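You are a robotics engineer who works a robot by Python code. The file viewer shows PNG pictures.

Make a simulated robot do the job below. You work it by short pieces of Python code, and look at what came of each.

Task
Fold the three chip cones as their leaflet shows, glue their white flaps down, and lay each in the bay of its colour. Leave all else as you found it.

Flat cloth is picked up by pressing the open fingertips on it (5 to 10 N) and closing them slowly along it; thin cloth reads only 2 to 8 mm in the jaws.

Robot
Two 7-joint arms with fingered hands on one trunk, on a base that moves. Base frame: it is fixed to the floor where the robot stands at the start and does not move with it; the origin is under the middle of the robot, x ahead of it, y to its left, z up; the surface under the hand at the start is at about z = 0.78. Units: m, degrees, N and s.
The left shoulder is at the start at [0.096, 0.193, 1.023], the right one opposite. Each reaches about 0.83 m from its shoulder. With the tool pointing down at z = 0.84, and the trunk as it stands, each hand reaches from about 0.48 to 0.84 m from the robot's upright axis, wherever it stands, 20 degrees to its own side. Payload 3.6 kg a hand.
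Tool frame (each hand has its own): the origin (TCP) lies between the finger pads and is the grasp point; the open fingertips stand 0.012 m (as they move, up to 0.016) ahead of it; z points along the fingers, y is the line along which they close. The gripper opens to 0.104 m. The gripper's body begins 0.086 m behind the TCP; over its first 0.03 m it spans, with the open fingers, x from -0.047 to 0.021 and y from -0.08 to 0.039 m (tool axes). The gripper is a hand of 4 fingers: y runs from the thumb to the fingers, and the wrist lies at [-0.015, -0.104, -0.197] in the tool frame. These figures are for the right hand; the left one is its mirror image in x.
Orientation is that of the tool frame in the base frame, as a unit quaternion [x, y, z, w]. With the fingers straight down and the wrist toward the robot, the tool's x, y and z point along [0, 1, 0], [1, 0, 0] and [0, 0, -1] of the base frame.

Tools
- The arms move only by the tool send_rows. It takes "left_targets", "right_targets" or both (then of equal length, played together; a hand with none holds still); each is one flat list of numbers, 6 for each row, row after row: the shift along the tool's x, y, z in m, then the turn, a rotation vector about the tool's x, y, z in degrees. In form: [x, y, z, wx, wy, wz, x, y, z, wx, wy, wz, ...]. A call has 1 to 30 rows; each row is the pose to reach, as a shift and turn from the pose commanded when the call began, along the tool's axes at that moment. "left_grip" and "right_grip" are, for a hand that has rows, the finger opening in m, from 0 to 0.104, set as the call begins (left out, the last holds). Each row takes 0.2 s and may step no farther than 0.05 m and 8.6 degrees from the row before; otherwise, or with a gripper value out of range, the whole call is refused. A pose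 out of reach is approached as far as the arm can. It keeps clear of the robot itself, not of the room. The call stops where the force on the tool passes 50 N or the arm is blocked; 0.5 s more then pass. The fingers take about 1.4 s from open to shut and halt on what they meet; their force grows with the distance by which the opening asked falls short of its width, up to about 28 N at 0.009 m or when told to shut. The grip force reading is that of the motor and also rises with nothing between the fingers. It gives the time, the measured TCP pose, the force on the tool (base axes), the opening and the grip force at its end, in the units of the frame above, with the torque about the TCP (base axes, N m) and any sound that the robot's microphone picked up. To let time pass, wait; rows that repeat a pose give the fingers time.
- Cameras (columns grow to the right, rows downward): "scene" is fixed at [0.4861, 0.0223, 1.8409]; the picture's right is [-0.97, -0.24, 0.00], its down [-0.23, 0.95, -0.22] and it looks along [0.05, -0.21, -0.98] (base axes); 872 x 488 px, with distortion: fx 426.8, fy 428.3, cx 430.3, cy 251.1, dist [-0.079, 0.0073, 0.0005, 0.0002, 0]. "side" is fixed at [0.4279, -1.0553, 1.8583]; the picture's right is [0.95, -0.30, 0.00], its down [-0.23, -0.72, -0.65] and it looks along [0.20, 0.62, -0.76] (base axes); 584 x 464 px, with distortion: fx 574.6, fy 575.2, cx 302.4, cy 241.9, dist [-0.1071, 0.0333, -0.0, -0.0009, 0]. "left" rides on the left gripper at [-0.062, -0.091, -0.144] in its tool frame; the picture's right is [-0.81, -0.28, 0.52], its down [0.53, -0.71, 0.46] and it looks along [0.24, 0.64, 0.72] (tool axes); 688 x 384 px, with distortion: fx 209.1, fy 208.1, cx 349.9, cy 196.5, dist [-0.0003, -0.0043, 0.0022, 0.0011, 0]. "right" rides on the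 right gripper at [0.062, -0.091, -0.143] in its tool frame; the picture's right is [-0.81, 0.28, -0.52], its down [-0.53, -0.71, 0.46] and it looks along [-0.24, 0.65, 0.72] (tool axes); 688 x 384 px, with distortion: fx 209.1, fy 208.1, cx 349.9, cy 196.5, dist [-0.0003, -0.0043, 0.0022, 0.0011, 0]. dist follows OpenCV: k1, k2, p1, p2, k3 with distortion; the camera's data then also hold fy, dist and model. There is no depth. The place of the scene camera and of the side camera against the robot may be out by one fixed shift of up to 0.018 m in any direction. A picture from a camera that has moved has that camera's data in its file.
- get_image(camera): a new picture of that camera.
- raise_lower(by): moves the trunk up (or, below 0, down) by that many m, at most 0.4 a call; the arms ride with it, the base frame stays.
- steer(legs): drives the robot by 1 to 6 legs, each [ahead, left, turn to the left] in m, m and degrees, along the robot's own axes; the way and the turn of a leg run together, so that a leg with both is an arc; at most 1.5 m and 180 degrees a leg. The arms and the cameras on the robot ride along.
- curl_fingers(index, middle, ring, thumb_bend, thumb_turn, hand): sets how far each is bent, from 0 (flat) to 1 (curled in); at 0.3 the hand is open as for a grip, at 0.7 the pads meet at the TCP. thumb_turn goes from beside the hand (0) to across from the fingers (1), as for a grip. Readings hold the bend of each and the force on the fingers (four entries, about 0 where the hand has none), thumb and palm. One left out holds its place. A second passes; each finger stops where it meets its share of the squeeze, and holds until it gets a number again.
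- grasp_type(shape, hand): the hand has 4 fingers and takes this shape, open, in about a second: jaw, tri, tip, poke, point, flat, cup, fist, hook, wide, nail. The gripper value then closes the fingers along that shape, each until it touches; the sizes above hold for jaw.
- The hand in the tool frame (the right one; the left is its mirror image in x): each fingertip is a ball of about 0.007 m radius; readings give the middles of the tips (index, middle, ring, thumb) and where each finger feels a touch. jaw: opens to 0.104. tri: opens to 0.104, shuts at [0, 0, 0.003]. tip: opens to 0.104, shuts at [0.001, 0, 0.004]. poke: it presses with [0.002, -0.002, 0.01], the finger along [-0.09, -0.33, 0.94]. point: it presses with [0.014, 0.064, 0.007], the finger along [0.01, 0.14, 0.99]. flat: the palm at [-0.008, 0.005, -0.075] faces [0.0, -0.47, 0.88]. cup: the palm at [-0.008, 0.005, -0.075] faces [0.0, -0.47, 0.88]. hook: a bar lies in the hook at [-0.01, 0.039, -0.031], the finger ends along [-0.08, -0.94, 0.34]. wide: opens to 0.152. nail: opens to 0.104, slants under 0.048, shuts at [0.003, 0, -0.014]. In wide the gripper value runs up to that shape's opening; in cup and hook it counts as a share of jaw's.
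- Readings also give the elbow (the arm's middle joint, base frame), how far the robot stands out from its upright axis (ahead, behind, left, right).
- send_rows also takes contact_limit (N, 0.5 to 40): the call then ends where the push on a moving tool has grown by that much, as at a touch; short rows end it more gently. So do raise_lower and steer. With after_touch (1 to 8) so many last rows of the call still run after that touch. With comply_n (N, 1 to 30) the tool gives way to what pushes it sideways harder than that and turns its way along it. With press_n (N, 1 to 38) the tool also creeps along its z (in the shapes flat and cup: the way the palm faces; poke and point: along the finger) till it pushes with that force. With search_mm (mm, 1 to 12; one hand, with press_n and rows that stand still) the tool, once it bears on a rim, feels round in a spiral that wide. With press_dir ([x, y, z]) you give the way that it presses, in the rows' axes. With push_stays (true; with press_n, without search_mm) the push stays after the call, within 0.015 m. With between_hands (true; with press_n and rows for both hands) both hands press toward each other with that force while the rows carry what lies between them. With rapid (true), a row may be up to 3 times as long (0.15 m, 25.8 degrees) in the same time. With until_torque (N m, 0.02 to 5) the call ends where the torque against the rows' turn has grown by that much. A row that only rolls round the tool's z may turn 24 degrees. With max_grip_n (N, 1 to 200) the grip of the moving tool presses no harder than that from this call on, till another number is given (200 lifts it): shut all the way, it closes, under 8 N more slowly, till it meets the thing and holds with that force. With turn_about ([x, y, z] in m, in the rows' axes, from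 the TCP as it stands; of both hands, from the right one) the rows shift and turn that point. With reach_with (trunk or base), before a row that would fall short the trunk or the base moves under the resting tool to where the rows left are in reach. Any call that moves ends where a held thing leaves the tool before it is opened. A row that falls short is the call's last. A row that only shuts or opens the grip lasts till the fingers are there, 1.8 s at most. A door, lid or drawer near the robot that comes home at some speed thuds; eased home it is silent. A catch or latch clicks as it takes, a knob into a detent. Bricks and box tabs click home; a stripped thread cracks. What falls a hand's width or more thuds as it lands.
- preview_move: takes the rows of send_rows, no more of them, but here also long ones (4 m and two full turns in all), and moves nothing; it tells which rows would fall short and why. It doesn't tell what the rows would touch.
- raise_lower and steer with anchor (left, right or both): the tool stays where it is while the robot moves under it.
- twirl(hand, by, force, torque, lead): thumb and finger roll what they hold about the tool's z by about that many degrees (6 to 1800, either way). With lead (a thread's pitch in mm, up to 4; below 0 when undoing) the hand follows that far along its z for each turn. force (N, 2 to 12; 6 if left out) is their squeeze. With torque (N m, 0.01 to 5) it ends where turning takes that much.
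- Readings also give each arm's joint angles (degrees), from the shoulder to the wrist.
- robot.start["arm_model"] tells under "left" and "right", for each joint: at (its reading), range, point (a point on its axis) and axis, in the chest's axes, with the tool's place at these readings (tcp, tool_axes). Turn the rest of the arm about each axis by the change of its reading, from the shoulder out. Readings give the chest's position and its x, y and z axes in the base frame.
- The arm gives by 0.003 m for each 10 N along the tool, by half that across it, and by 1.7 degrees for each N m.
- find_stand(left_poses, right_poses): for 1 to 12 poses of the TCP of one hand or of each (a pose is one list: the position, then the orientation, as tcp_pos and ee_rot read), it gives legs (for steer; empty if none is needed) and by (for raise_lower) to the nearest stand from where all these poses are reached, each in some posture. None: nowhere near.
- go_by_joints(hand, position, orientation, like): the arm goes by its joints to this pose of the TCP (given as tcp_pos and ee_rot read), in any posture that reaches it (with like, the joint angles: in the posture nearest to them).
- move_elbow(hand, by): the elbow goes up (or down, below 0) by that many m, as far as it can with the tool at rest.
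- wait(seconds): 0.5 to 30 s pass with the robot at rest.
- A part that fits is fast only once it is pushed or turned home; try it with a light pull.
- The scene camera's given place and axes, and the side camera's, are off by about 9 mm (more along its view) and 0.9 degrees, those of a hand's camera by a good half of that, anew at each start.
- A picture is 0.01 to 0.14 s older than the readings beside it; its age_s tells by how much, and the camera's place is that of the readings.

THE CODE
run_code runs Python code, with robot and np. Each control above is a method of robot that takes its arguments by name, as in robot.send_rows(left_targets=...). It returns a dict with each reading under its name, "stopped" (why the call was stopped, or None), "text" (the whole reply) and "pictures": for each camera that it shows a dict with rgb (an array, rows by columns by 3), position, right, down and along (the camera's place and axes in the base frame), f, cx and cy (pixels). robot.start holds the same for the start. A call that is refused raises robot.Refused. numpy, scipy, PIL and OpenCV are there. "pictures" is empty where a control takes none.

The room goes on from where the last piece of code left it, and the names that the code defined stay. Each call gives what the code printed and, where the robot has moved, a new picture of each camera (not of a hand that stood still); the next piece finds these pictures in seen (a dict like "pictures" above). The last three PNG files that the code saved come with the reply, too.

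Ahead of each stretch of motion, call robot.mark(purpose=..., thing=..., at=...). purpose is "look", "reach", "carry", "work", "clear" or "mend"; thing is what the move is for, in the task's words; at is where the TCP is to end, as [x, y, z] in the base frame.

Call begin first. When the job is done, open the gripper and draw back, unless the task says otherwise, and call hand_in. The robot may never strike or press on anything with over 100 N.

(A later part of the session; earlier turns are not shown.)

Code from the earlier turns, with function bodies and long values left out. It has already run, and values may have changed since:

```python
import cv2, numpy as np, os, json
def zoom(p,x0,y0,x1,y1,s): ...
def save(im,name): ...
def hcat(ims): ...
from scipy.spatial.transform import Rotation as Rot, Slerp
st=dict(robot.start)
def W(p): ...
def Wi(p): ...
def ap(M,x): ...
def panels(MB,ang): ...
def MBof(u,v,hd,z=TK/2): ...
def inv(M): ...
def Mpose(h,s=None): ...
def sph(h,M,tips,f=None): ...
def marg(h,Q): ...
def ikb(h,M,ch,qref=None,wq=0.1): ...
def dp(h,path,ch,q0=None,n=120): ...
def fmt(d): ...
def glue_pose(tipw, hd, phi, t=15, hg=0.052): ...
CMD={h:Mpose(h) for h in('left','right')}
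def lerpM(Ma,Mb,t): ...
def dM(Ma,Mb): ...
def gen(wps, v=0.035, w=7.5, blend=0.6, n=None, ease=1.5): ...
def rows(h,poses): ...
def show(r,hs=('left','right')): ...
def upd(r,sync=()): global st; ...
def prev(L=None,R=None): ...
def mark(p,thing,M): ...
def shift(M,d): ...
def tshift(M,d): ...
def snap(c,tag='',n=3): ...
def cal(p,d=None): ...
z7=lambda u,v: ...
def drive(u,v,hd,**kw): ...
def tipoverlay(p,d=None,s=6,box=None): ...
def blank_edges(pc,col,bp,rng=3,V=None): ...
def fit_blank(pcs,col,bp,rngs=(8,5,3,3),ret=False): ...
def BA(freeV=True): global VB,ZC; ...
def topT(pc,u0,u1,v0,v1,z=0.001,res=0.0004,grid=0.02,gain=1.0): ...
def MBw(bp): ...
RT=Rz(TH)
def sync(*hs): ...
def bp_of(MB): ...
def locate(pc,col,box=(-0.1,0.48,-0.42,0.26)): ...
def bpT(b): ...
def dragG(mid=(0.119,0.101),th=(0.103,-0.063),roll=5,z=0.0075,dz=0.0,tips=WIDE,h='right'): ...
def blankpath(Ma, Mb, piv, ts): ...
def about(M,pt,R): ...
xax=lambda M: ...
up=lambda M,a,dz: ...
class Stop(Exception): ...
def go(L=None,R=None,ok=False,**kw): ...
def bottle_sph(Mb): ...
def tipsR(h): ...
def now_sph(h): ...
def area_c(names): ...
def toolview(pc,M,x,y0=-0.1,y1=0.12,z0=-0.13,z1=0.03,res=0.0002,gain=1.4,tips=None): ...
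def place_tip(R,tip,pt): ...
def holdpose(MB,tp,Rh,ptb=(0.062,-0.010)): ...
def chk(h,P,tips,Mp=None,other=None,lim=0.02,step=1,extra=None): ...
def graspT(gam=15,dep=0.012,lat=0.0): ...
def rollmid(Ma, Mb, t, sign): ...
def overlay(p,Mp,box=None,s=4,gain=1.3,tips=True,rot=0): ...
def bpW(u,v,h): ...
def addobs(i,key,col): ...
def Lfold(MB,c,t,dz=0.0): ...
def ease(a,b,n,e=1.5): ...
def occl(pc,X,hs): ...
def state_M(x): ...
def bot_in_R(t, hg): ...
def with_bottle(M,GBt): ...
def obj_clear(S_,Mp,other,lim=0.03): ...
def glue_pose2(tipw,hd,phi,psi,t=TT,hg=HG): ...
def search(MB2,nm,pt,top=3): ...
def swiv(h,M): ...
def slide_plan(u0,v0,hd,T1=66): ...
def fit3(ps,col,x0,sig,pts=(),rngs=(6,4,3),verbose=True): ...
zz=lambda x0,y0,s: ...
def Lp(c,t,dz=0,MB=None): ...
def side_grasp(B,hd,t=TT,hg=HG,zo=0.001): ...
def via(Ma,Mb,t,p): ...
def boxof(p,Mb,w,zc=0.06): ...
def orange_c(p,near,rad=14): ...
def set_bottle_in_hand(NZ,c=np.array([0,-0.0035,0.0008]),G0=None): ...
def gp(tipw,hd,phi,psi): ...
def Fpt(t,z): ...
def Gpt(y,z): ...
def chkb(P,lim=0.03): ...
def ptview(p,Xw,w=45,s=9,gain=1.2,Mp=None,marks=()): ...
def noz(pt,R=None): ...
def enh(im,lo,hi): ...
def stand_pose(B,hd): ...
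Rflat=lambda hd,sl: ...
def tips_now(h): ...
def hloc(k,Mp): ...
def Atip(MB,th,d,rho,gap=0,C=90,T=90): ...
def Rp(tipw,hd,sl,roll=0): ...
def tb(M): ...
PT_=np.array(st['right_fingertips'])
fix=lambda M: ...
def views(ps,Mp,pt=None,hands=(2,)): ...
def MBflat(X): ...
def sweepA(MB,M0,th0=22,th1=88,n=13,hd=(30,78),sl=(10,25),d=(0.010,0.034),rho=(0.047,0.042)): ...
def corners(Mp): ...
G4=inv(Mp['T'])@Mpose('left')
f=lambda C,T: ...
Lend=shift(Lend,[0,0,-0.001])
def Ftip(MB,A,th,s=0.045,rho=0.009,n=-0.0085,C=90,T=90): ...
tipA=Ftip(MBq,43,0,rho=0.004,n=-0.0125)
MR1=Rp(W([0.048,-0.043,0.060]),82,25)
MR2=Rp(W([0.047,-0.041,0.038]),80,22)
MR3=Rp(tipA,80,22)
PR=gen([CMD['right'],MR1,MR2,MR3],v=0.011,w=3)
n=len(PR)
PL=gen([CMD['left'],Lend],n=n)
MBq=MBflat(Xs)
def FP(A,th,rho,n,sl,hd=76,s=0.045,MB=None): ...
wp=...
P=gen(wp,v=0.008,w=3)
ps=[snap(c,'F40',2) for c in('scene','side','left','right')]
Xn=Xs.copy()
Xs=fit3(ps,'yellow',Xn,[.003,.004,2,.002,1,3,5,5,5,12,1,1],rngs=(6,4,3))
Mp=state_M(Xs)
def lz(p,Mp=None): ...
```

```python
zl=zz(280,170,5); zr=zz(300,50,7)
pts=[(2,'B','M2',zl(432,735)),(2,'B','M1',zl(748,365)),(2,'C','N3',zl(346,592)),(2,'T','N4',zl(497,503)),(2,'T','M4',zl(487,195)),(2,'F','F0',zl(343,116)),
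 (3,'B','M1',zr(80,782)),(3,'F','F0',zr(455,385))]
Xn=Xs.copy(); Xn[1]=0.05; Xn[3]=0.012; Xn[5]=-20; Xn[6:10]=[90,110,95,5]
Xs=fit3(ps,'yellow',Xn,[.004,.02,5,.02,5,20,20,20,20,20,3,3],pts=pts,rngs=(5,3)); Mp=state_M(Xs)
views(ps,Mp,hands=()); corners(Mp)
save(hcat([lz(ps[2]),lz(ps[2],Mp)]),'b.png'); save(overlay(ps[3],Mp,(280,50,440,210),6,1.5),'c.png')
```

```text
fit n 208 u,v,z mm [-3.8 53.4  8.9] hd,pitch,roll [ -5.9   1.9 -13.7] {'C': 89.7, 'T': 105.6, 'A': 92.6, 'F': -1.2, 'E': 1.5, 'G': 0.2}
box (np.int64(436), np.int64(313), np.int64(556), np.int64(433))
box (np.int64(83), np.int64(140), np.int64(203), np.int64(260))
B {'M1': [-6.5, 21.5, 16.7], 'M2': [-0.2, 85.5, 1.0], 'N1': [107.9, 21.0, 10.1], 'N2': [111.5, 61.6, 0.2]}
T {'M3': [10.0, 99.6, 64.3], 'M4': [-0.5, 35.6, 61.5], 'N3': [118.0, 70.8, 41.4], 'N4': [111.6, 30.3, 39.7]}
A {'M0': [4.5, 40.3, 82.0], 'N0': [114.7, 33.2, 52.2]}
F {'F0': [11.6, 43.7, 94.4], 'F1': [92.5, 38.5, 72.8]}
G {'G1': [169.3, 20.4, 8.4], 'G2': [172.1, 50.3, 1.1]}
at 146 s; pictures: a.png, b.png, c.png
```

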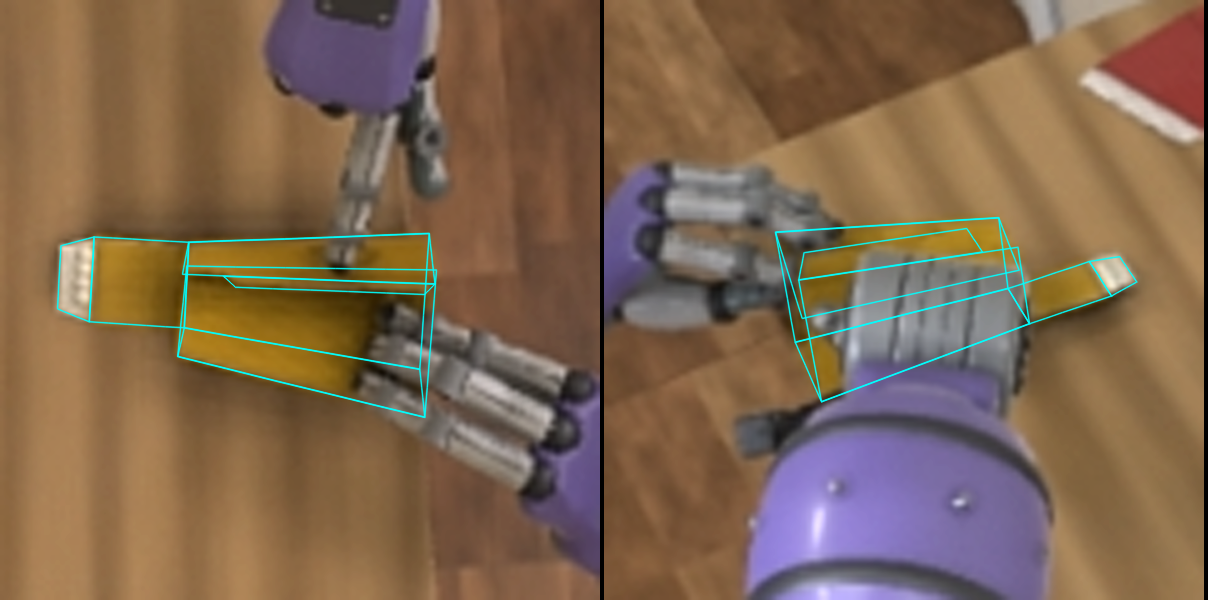

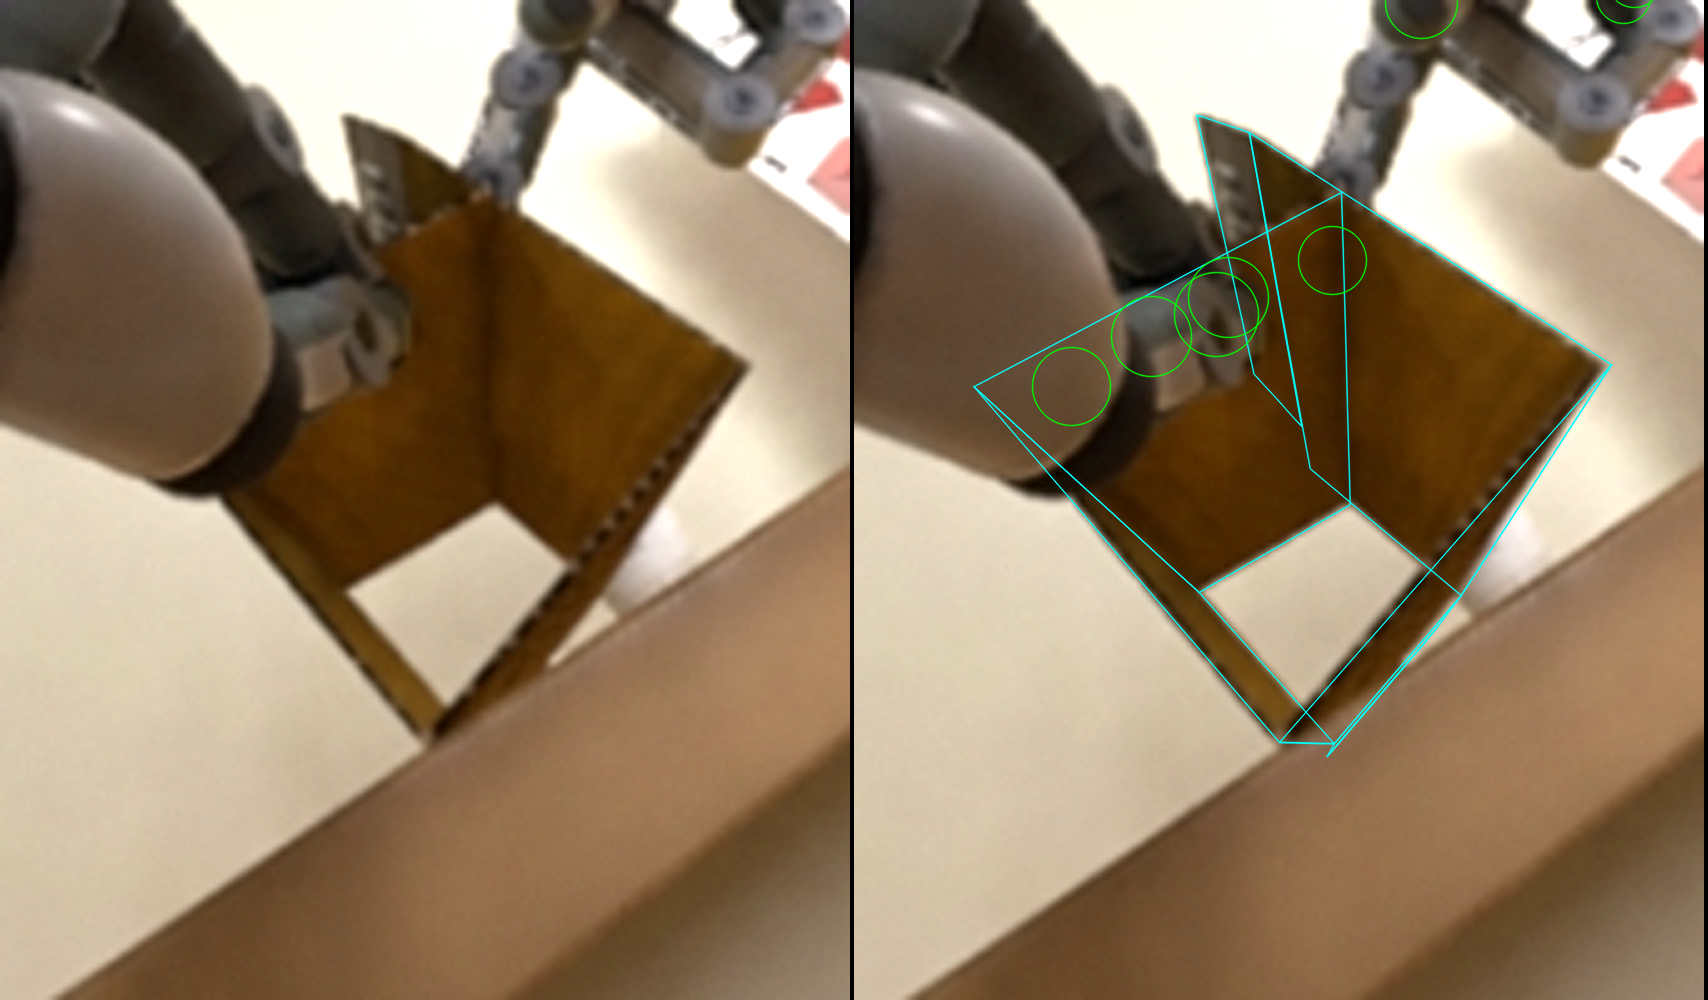

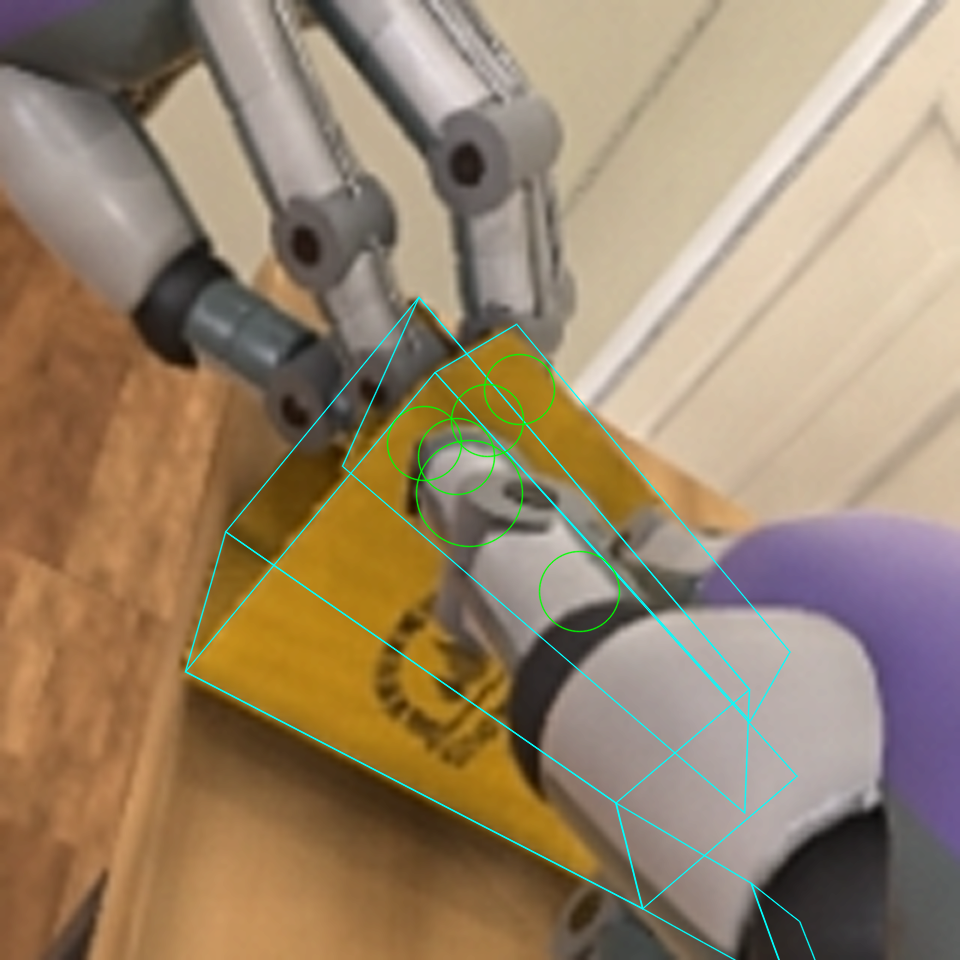

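```python
sync('right'); PT_=np.array(st['right_fingertips']); print(PT_[0]); PT_[0]=[0.0126,0.0962,-0.0251]
def Xtip(X,dA=0,F=None,s=0.034,rho=0.011,n=-0.009):
    Y=X.copy(); Y[8]+=dA
    if F is not None: Y[9]=F
    return hloc('F',state_M(Y))(s,rho,n)
t0=ap(CMD['right'],PT_[0]); print(Wi(t0)*1e3)
t1=Xtip(Xs,-4,s=0.038,rho=0.0,n=-0.009); t2=Xtip(Xs,-6,rho=0.012); print(Wi(t1)*1e3,Wi(t2)*1e3)
P=gen([CMD['right'],Rp(t1,77,21),Rp(t2,78,16)],v=0.006,w=3)
chk('right',P,PT_,other=now_sph('left'))
mark('mend','yellow chip cone: long white flap',P[-1])
r=go(R=P)
print((Wi(ap(Mpose('right'),st['right_fingertips']))*1e3).round(1)[0], st['left_finger forces'],st['left_wrist_force'])
def look(tag,Xn,sig=(.003,.006,3,.004,2,6,8,8,8,8,1,1),rngs=(8,6,4,3),col=None,rz=True):
    global ps,Xs,Mp
    ps=[snap(c,tag,2) for c in('scene','side','left','right')]
    Xs=fit3(ps,col or COL,Xn,sig,rngs=rngs); Mp=state_M(Xs); draw(rz)
def draw(rz=True):
    views(ps,Mp,hands=()); corners(Mp)
    save(hcat([lz(ps[2]),lz(ps[2],Mp)]),'b.png')
    if rz: save(hcat([np.clip(zoom(ps[3],290,50,440,200,5)*1.5,0,255).astype(np.uint8),overlay(ps[3],Mp,(290,50,440,200),5,1.5)]),'c.png')
COL='yellow'
Xn=Xs.copy(); Xn[8]-=6
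look('edge',Xn)
```

```text
[ 0.0108  0.0948 -0.023 ]
[41.8276 27.2204 71.4964]
[41.1523 25.0257 74.8245] [40.5128 24.8535 87.3992]
right 5 rows margin 52 maxstep 2 (array([114.,  29., -73.,  82.,  91., -60., -21.]), array([112.,  31., -71.,  83.,  97., -54., -28.]))
    
t 147.6 stopped: None
 right: uvz [ 35.7 -63.   44.1] err [1.3 1.7 1.3] 0.2deg F [ 0.2 -1.5  0.2] open 0.0391 grip 0.2 ff [0.7, 0.0, 0.0, 0.0, 0.0, 0.0] q [110, 31, -69, 82, 96, -56, -28] el [-166. -424.  172.]
  left_touch: [[-0.0063, 0.0034, 0.0046], [0.0092, 0.0013, 0.0027], [0.0254, -0.0032, 0.0008], [-0.0034, 0.0014, -0.0008]] | right_touch: [[0.0165, 0.1041, -0.0231], -, -, -] | right joints allow a turn about the tool's z of: [190.0, -60.0]
[42.  26.2 87.9] [12.7, 3.3, 1.1, 0.0, 16.3, 0.0] [-0.7, 1.9, 1.5]
fit n 183 u,v,z mm [-4.  56.1  9.6] hd,pitch,roll [ -7.5   1.7 -18.1] {'C': 97.7, 'T': 101.8, 'A': 83.7, 'F': -0.6, 'E': 1.6, 'G': 0.2}
box (np.int64(436), np.int64(314), np.int64(556), np.int64(434))
box (np.int64(83), np.int64(139), np.int64(203), np.int64(259))
B {'M1': [-7.4, 25.0, 19.9], 'M2': [0.3, 87.5, -0.7], 'N1': [106.9, 21.1, 12.8], 'N2': [111.4, 60.6, -0.2]}
T {'M3': [9.3, 97.6, 63.5], 'M4': [-2.0, 33.7, 61.0], 'N3': [117.1, 67.3, 41.6], 'N4': [110.2, 26.9, 40.0]}
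A {'M0': [4.3, 38.4, 86.4], 'N0': [114.1, 29.7, 55.7]}
F {'F0': [11.6, 40.7, 98.9], 'F1': [92.2, 34.4, 76.7]}
G {'G1': [168.2, 18.7, 10.9], 'G2': [171.7, 47.9, 1.3]}
at 148 s; pictures: scene, right, side, a.png, b.png, c.png
```

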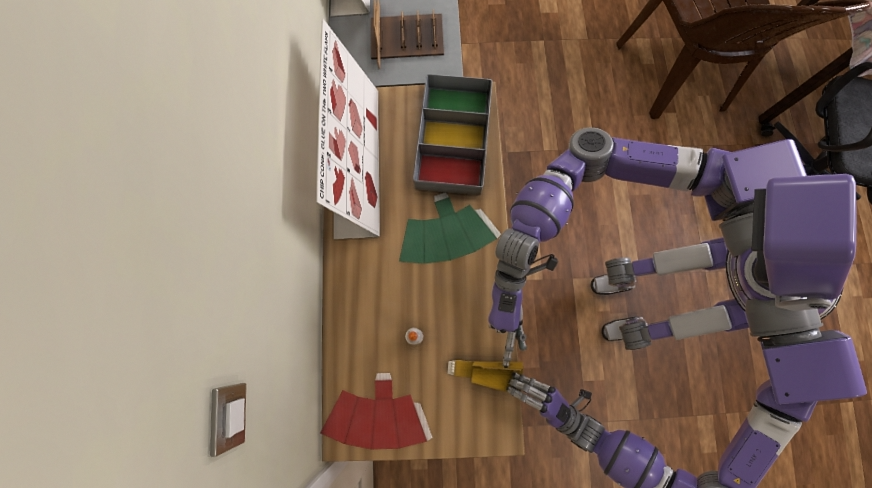

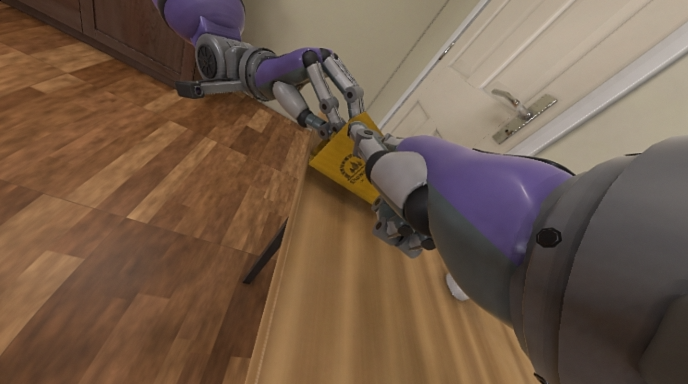

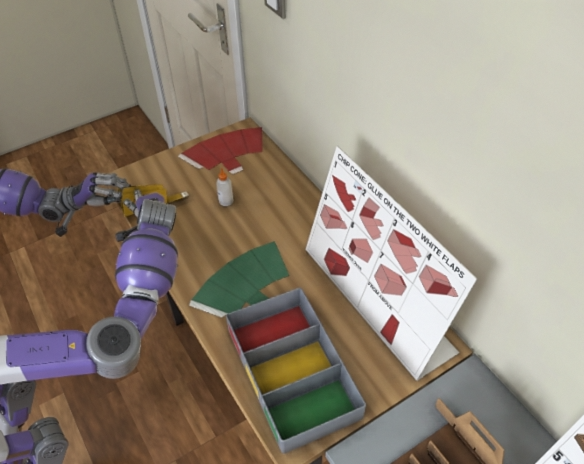

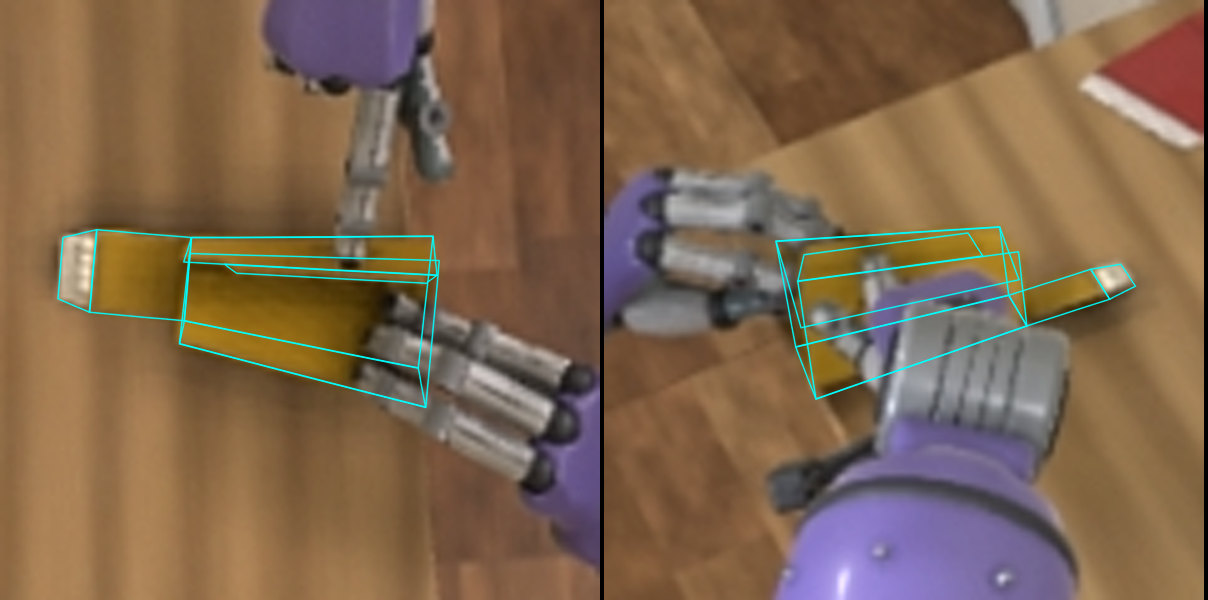

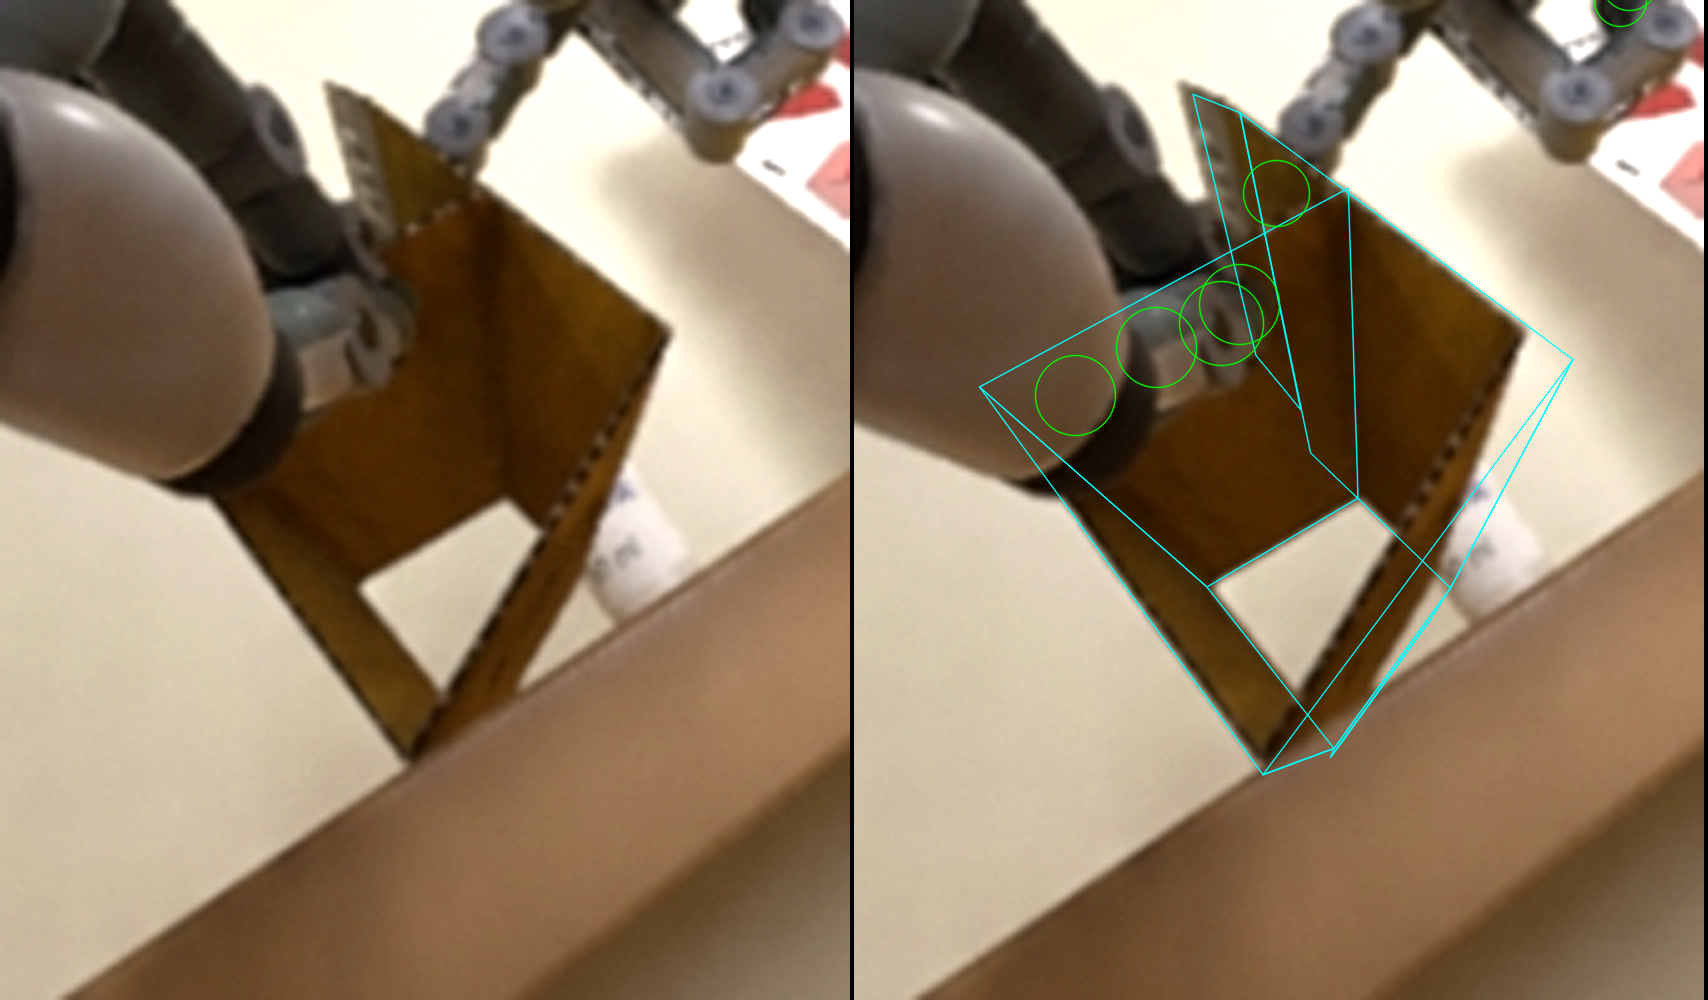

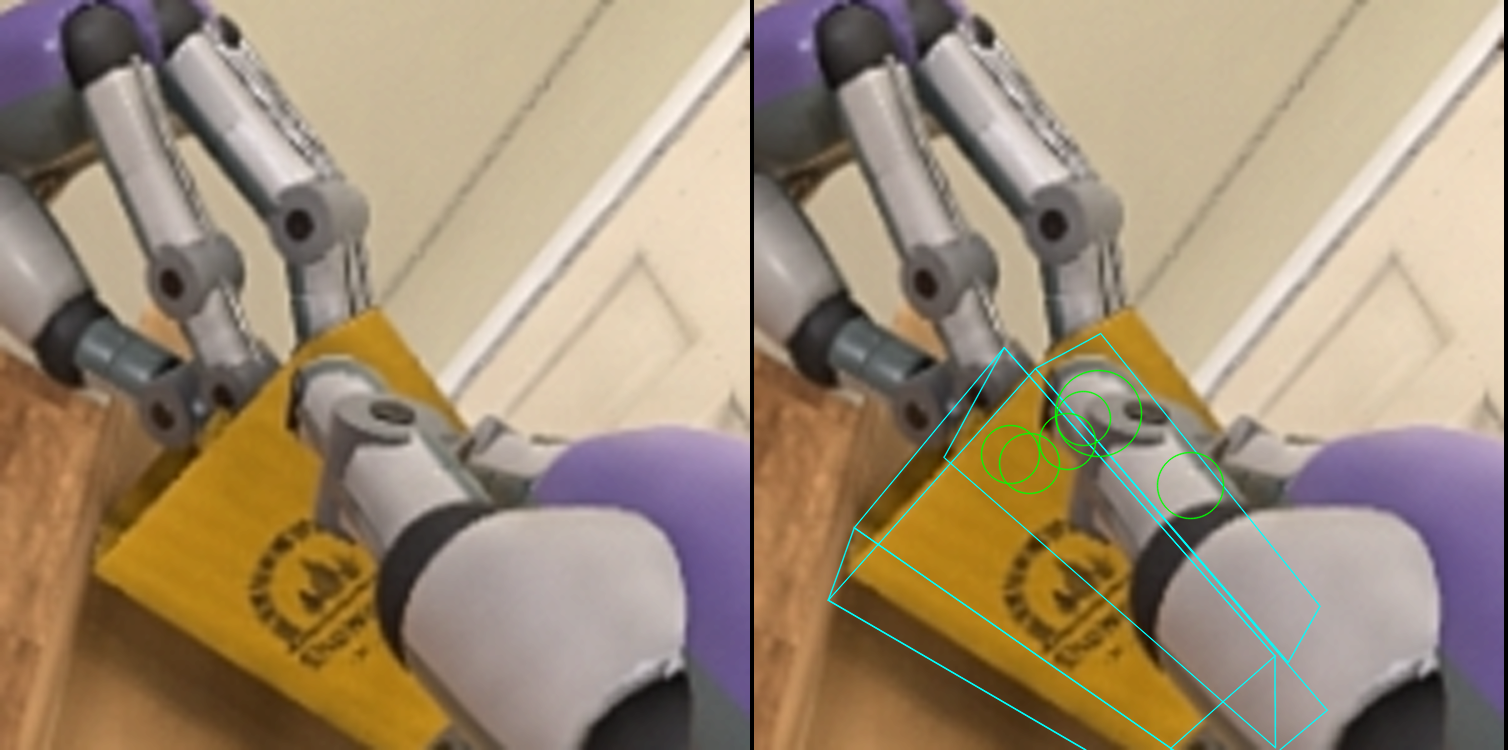

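```python
sync('right')
MBe=MBof(-0.004,0.057,-8,0.001)
def Fedge(MB,A,th=0,s=0.034): return hloc('F',panels(MB,dict(A=A,F=th)))(s,0.0145,0)
def ball(MB,A,th,ang,r,s=0.034):
    # ball centre at distance r from the flap's free edge; ang: 0 = on the outer face's normal, 90 = beyond the edge in the flap's plane
    a=np.radians(ang); return hloc('F',panels(MB,dict(A=A,F=th)))(s,0.0145+r*np.sin(a),-r*np.cos(a))
b1=hloc('F',panels(MBe,dict(A=84)))(0.034,0.005,-0.009); b2=hloc('F',panels(MBe,dict(A=65)))(0.034,0.006,-0.009); b3=ball(MBe,46,0,10,0.011)
print([(Wi(b)*1e3).round(1) for b in(b1,b2,b3)])
P=gen([CMD['right'],Rp(b1,78,15),Rp(b2,79,14),Rp(b3,80,14)],v=0.011,w=3)
chk('right',P,PT_,other=now_sph('left'))
```

```text
[array([32.5,  6.9, 65.8]), array([ 31.9, -13.8,  58. ]), array([ 33.2, -38.8,  49.1])]
right 9 rows margin 54 maxstep 2 (array([109.,  31., -67.,  83.,  95., -56., -28.]), array([ 99.,  38., -60.,  85.,  98., -57., -40.]))
at 148 s; pictures: none, as the robot has not moved
```

```python
mark('mend','yellow chip cone: let the side down',P[-1])
r=go(R=P)
print((Wi(ap(Mpose('right'),st['right_fingertips']))*1e3).round(1)[0], st['left_finger forces'],st['left_wrist_force'])
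Xn=np.array([-0.004,0.058,-8.5,0.001,0,0,82,99,48,0,0,0.])
look('rest',Xn,sig=(.003,.008,3,.002,1,3,8,8,6,3,1,1),rngs=(10,8,6,4,3))
```

```text
t 150.5 stopped: None
 right: uvz [  28.6 -126.6    0.6] err [-1.8  0.3 -0.8] 0.2deg F [-0.3 -0.7 -0.1] open 0.039 grip 0.1 ff [0.1, 0.0, 0.1, 0.0, 0.1, 0.0] q [102, 39, -65, 85, 101, -55, -40] el [-195. -471.  144.]
  left_touch: [[-0.0064, 0.0035, 0.0046], [0.0098, 0.0007, 0.0032], [0.0262, -0.0024, 0.0009], [-0.0038, 0.0025, -0.0008]] | right joints allow a turn about the tool's z of: [200.0, -90.0]
[ 31.9 -38.6  47. ] [13.4, 3.4, 1.1, 0.0, 16.3, 0.0] [-1.0, -0.6, 1.6]
fit n 272 u,v,z mm [-4.7 56.5  0.7] hd,pitch,roll [-8.8 -0.2 -1.6] {'C': 82.5, 'T': 100.0, 'A': 43.1, 'F': -0.6, 'E': 0.0, 'G': 0.0}
box (np.int64(436), np.int64(311), np.int64(556), np.int64(431))
box (np.int64(83), np.int64(143), np.int64(203), np.int64(263))
B {'M1': [-9.4, 23.9, 1.6], 'M2': [0.9, 89.3, -0.3], 'N1': [105.0, 17.9, 1.7], 'N2': [111.1, 59.3, 0.4]}
T {'M3': [9.6, 97.6, 64.2], 'M4': [-3.1, 34.0, 62.2], 'N3': [116.7, 64.8, 42.5], 'N4': [108.9, 24.6, 41.1]}
A {'M0': [-4.9, -25.1, 49.8], 'N0': [107.6, -13.7, 32.7]}
F {'F0': [1.0, -34.9, 59.0], 'F1': [83.5, -26.8, 46.7]}
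G {'G1': [166.2, 13.8, 1.7], 'G2': [170.9, 44.4, 0.9]}
at 150 s; pictures: scene, right, side, a.png, b.png, c.png
```

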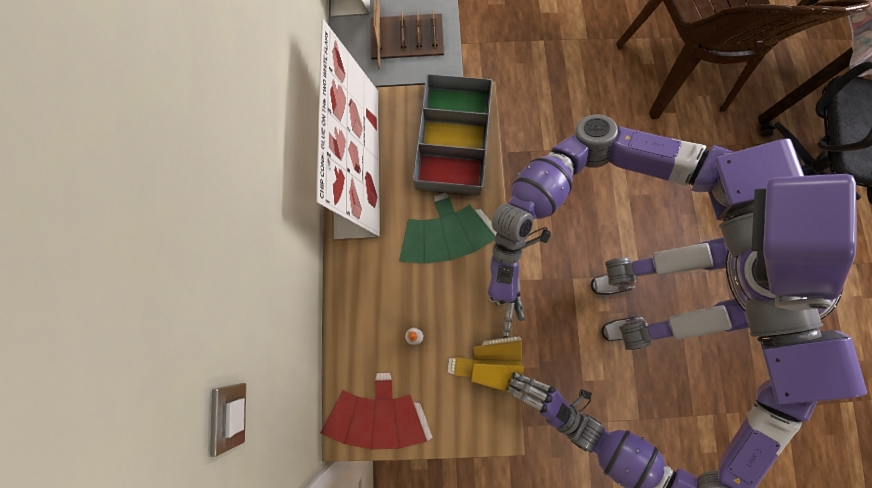

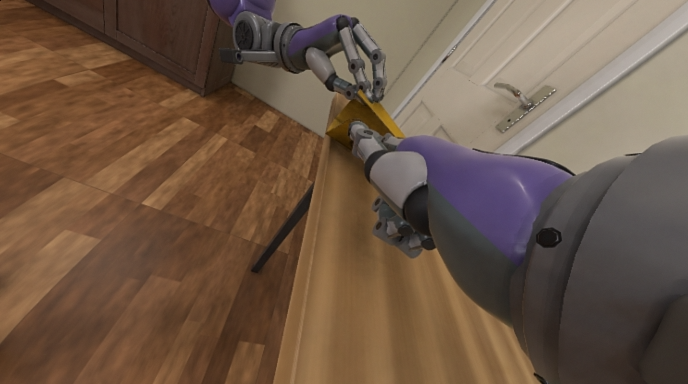

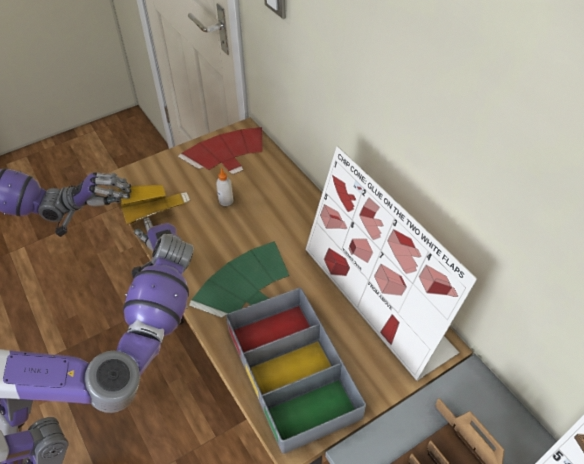

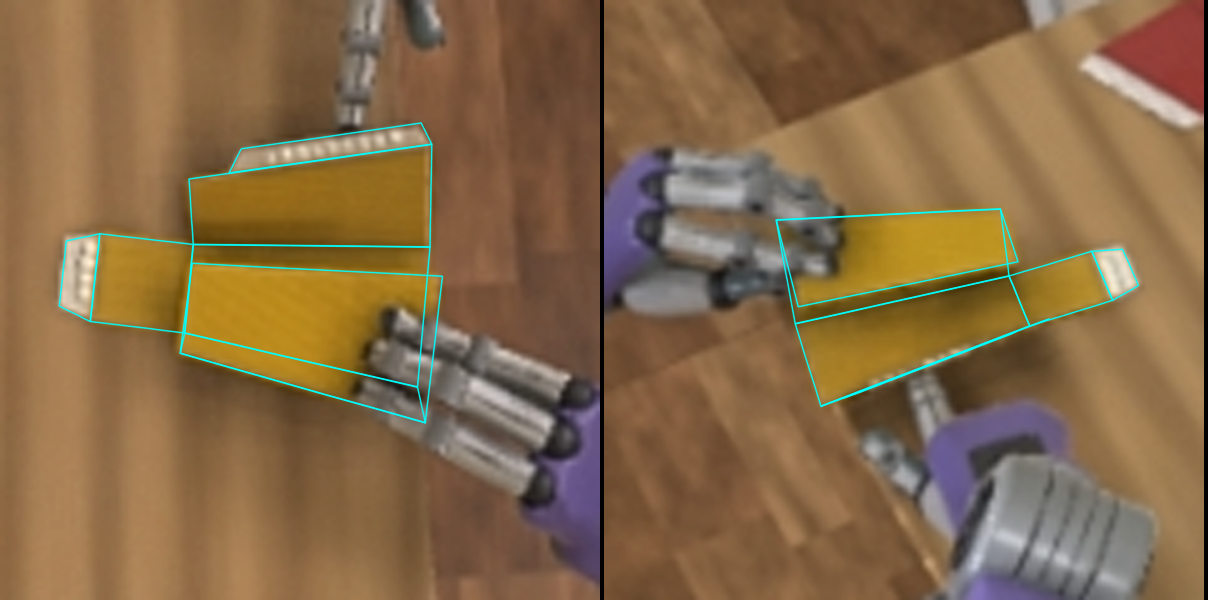

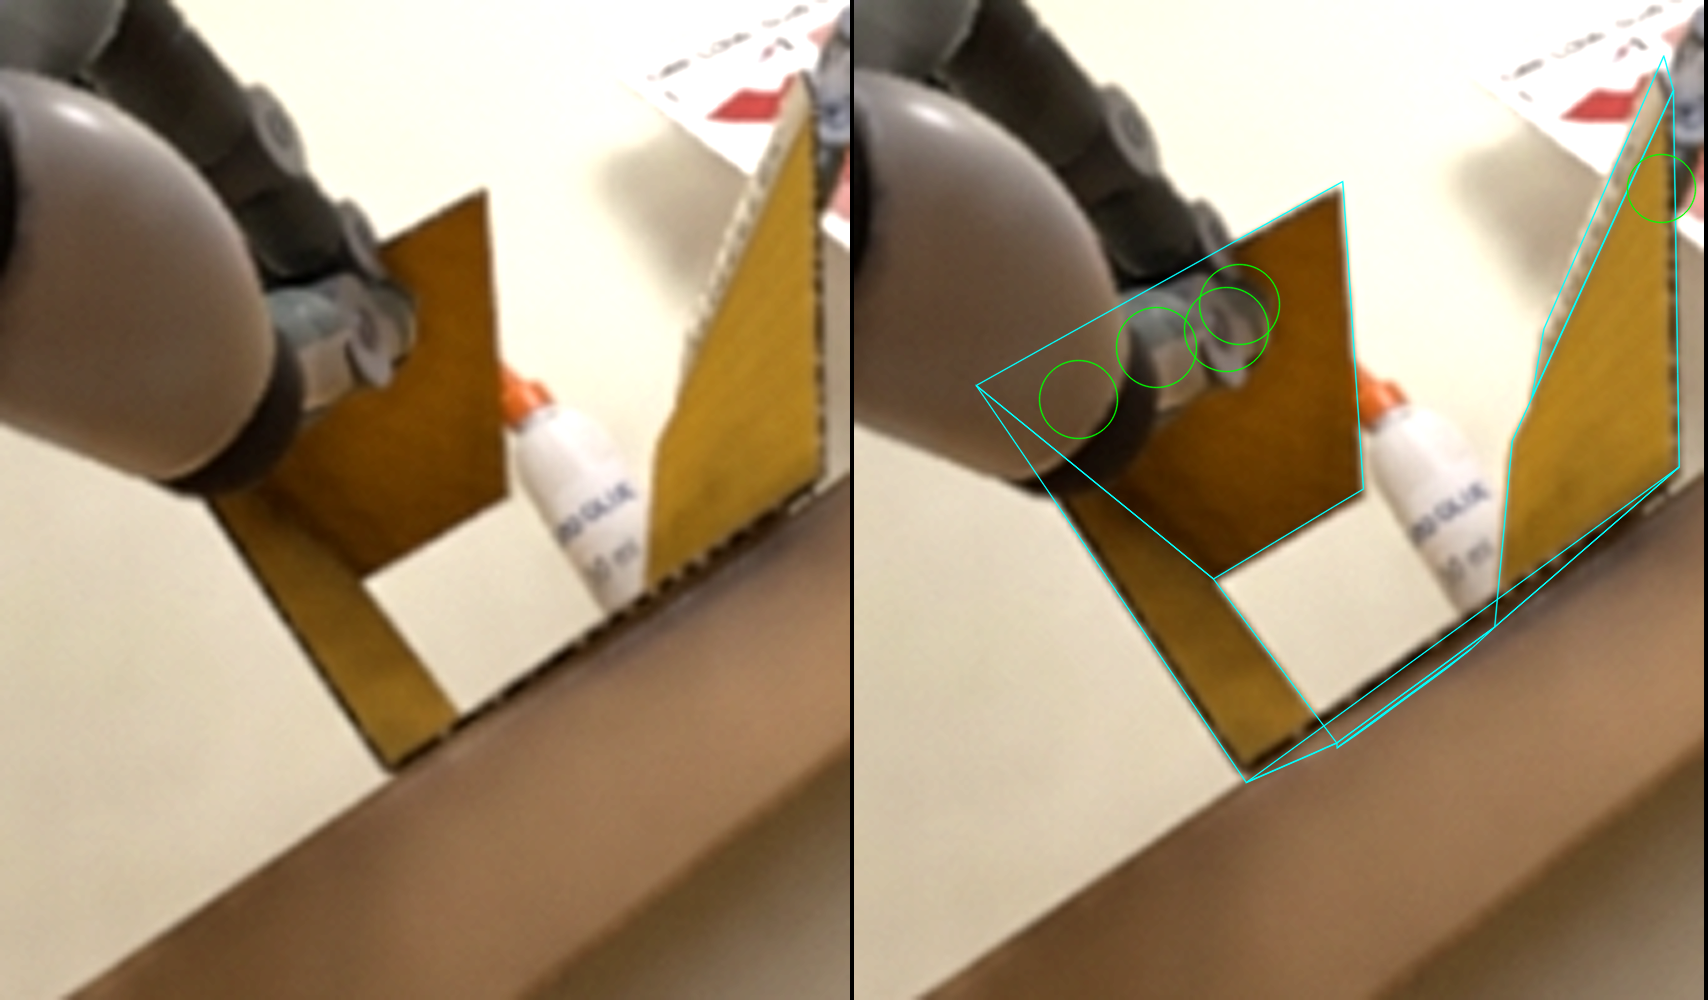

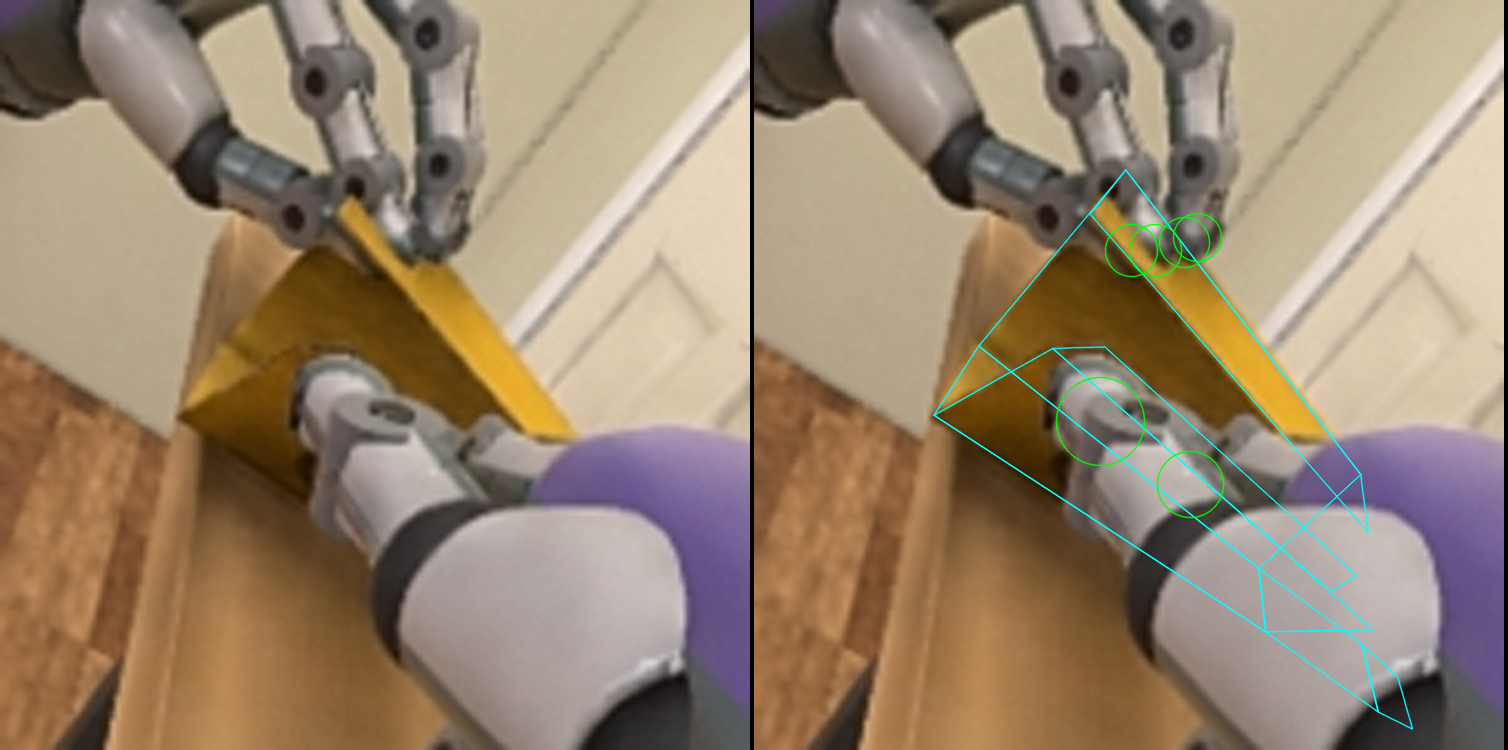

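```python
sync()
Xf=fit3(ps,COL,np.r_[Xs[:3],0.001,0,0,Xs[6:]],[.003,.003,2,.0004,.2,.3,5,5,5,2,1,1],rngs=(4,3)); Mf=state_M(Xf); corners(Mf)
MBq=Mf['B']; G5=inv(Mf['T'])@Mpose('left')
Lend=shift(panels(MBq,dict(C=91,T=88.5))['T']@G5,[0,0,-0.0007])
PL=gen([CMD['left'],Lend],n=6); print([tb(M).tolist() for M in PL])
NAIL=np.array([0.0126,0.1037,-0.0232])
def NP(MB,A,th,rho,n,sl,hd=81,s=0.040): return place_tip(Rflat(hd,sl),NAIL,hloc('F',panels(MB,dict(A=A,F=th)))(s,rho,n))
M1=NP(MBq,Xf[8],0,0.0135,-0.003,13)
P0=gen([CMD['right'],M1],n=4)
As=ease(Xf[8],90,11)
P1=[NP(MBq,a,0,0.0135-0.001*(a-43)/47,-0.0008,13-3*(a-43)/47) for a in As]
PR=P0+P1
print([ (Wi(ap(M,NAIL))*1e3).round(1).tolist() for M in [CMD['right']]+PR])
chk('right',PR,PT_,other=sph('left',Lend,tipsR('left'))); chk('left',PL,tipsR('left')); print(RT.T@Rot.from_matrix(Lend[:3,:3]@CMD['left'][:3,:3].T).as_rotvec(degrees=True))
```

```text
fit n 248 u,v,z mm [-4.8 56.9  1.1] hd,pitch,roll [-8.8  0.  -0. ] {'C': 81.3, 'T': 100.8, 'A': 44.3, 'F': -0.8, 'E': 0.1, 'G': 0.0}
B {'M1': [-9.5, 24.2, 1.1], 'M2': [0.8, 89.7, 1.1], 'N1': [104.9, 18.2, 1.1], 'N2': [111.1, 59.6, 1.1]}
T {'M3': [9.8, 97.4, 65.6], 'M4': [-3.0, 33.9, 62.2], 'N3': [116.8, 64.8, 43.1], 'N4': [108.9, 24.6, 40.9]}
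A {'M0': [-5.0, -25.1, 48.9], 'N0': [107.6, -13.6, 31.9]}
F {'F0': [1.0, -35.0, 58.0], 'F1': [83.5, -26.8, 45.7]}
G {'G1': [166.2, 14.1, 1.2], 'G2': [170.9, 44.7, 1.1]}
[[18.6, 60.1, 58.0], [18.3, 57.9, 58.3], [18.0, 55.6, 58.6], [17.6, 53.4, 58.8], [17.3, 51.1, 59.1], [17.2, 50.4, 59.2]]
[[32.9, -30.7, 47.8], [33.3, -30.9, 48.1], [34.8, -31.7, 49.0], [36.2, -32.5, 49.8], [36.6, -32.7, 50.1], [36.8, -29.7, 53.0], [37.0, -25.2, 57.0], [37.2, -20.4, 60.6], [37.5, -15.3, 63.8], [37.7, -10.0, 66.6], [38.0, -4.5, 68.9], [38.3, 1.2, 70.7], [38.6, 7.1, 72.0], [38.9, 13.0, 72.9], [39.2, 18.9, 73.3], [39.3, 20.9, 73.3]]
right 15 rows margin 56 maxstep 2 (array([101.,  39., -64.,  85., 100., -55., -41.]), array([105.,  33., -67.,  81., 102., -51., -41.]))
    
left 6 rows margin 2 maxstep 11 (array([  95.,   57.,  -92.,   95., -112.,  -51.,  170.]), array([ 111.,   54., -115.,   98.,  -96.,  -62.,  162.]))
    
[-2.221   0.7751  2.4369]
at 150 s; pictures: none, as the robot has not moved
```

```python
mark('work','yellow chip cone: fold side up',PR[-1])
r=go(L=PL,R=PR)
print((Wi(ap(Mpose('right'),st['right_fingertips']))*1e3).round(1)[0],(Wi(ap(Mpose('right'),NAIL))*1e3).round(1), st['left_finger forces'],st['left_wrist_force'])
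Xn=Xf.copy(); Xn[6:9]=[91,88.5,89]
look('Aup',Xn,sig=(.003,.005,3,.003,1,5,6,6,6,8,1,1),rngs=(8,6,4,3))
```

```text
t 153.9 stopped: None
 left: uvz [17.6 50.8 61.2] err [0.3 0.4 2. ] 0.3deg F [0.  0.5 3.1] open 0.0 grip 17.7 ff [13.4, 3.5, 1.1, 0.1, 16.4, 0.0] q [88, 56, -83, 98, -110, -47, 166] el [-379.  320.  123.]
 right: uvz [ 36.8 -73.6  20.5] err [-0.6 -2.2  1.3] 0.2deg F [ 0.8 -0.5  0.5] open 0.0399 grip 0.6 ff [0.6, 0.0, 0.0, 0.0, 0.0, 0.1] q [104, 32, -64, 81, 101, -53, -41] el [-174. -431.  144.]
  left_touch: [[-0.0059, 0.0038, 0.0051], [0.0101, 0.0013, 0.0035], [0.0271, -0.0016, 0.0013], [-0.0042, 0.0021, -0.0017]] | right_touch: [[0.0116, 0.1018, -0.022], -, -, -] | left joints allow a turn about the tool's z of: [120.0, -210.0] | right joints allow a turn about the tool's z of: [210.0, -70.0]
[38.  10.8 73.4] [38.9 18.6 74.8] [13.4, 3.5, 1.1, 0.1, 16.4, 0.0] [-0.1, 0.5, 3.1]
fit n 256 u,v,z mm [-6.1 58.2 -1. ] hd,pitch,roll [-9.4 -0.2  0.3] {'C': 92.7, 'T': 94.7, 'A': 89.1, 'F': 0.8, 'E': 0.2, 'G': 0.0}
box (np.int64(437), np.int64(311), np.int64(557), np.int64(431))
box (np.int64(83), np.int64(143), np.int64(203), np.int64(263))
B {'M1': [-11.1, 25.6, -1.1], 'M2': [-0.2, 90.9, -0.8], 'N1': [103.2, 18.4, -0.7], 'N2': [109.8, 59.7, -0.5]}
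T {'M3': [5.1, 85.9, 64.4], 'M4': [-6.9, 22.8, 54.5], 'N3': [113.1, 56.5, 42.0], 'N4': [105.7, 16.7, 35.7]}
A {'M0': [-4.4, 23.8, 67.3], 'N0': [107.3, 17.2, 43.5]}
F {'F0': [1.9, 23.3, 80.6], 'F1': [83.9, 18.5, 63.4]}
G {'G1': [164.4, 13.7, -0.3], 'G2': [169.4, 44.2, -0.1]}
at 154 s; pictures: scene, right, left, side, a.png, b.png, c.png
```

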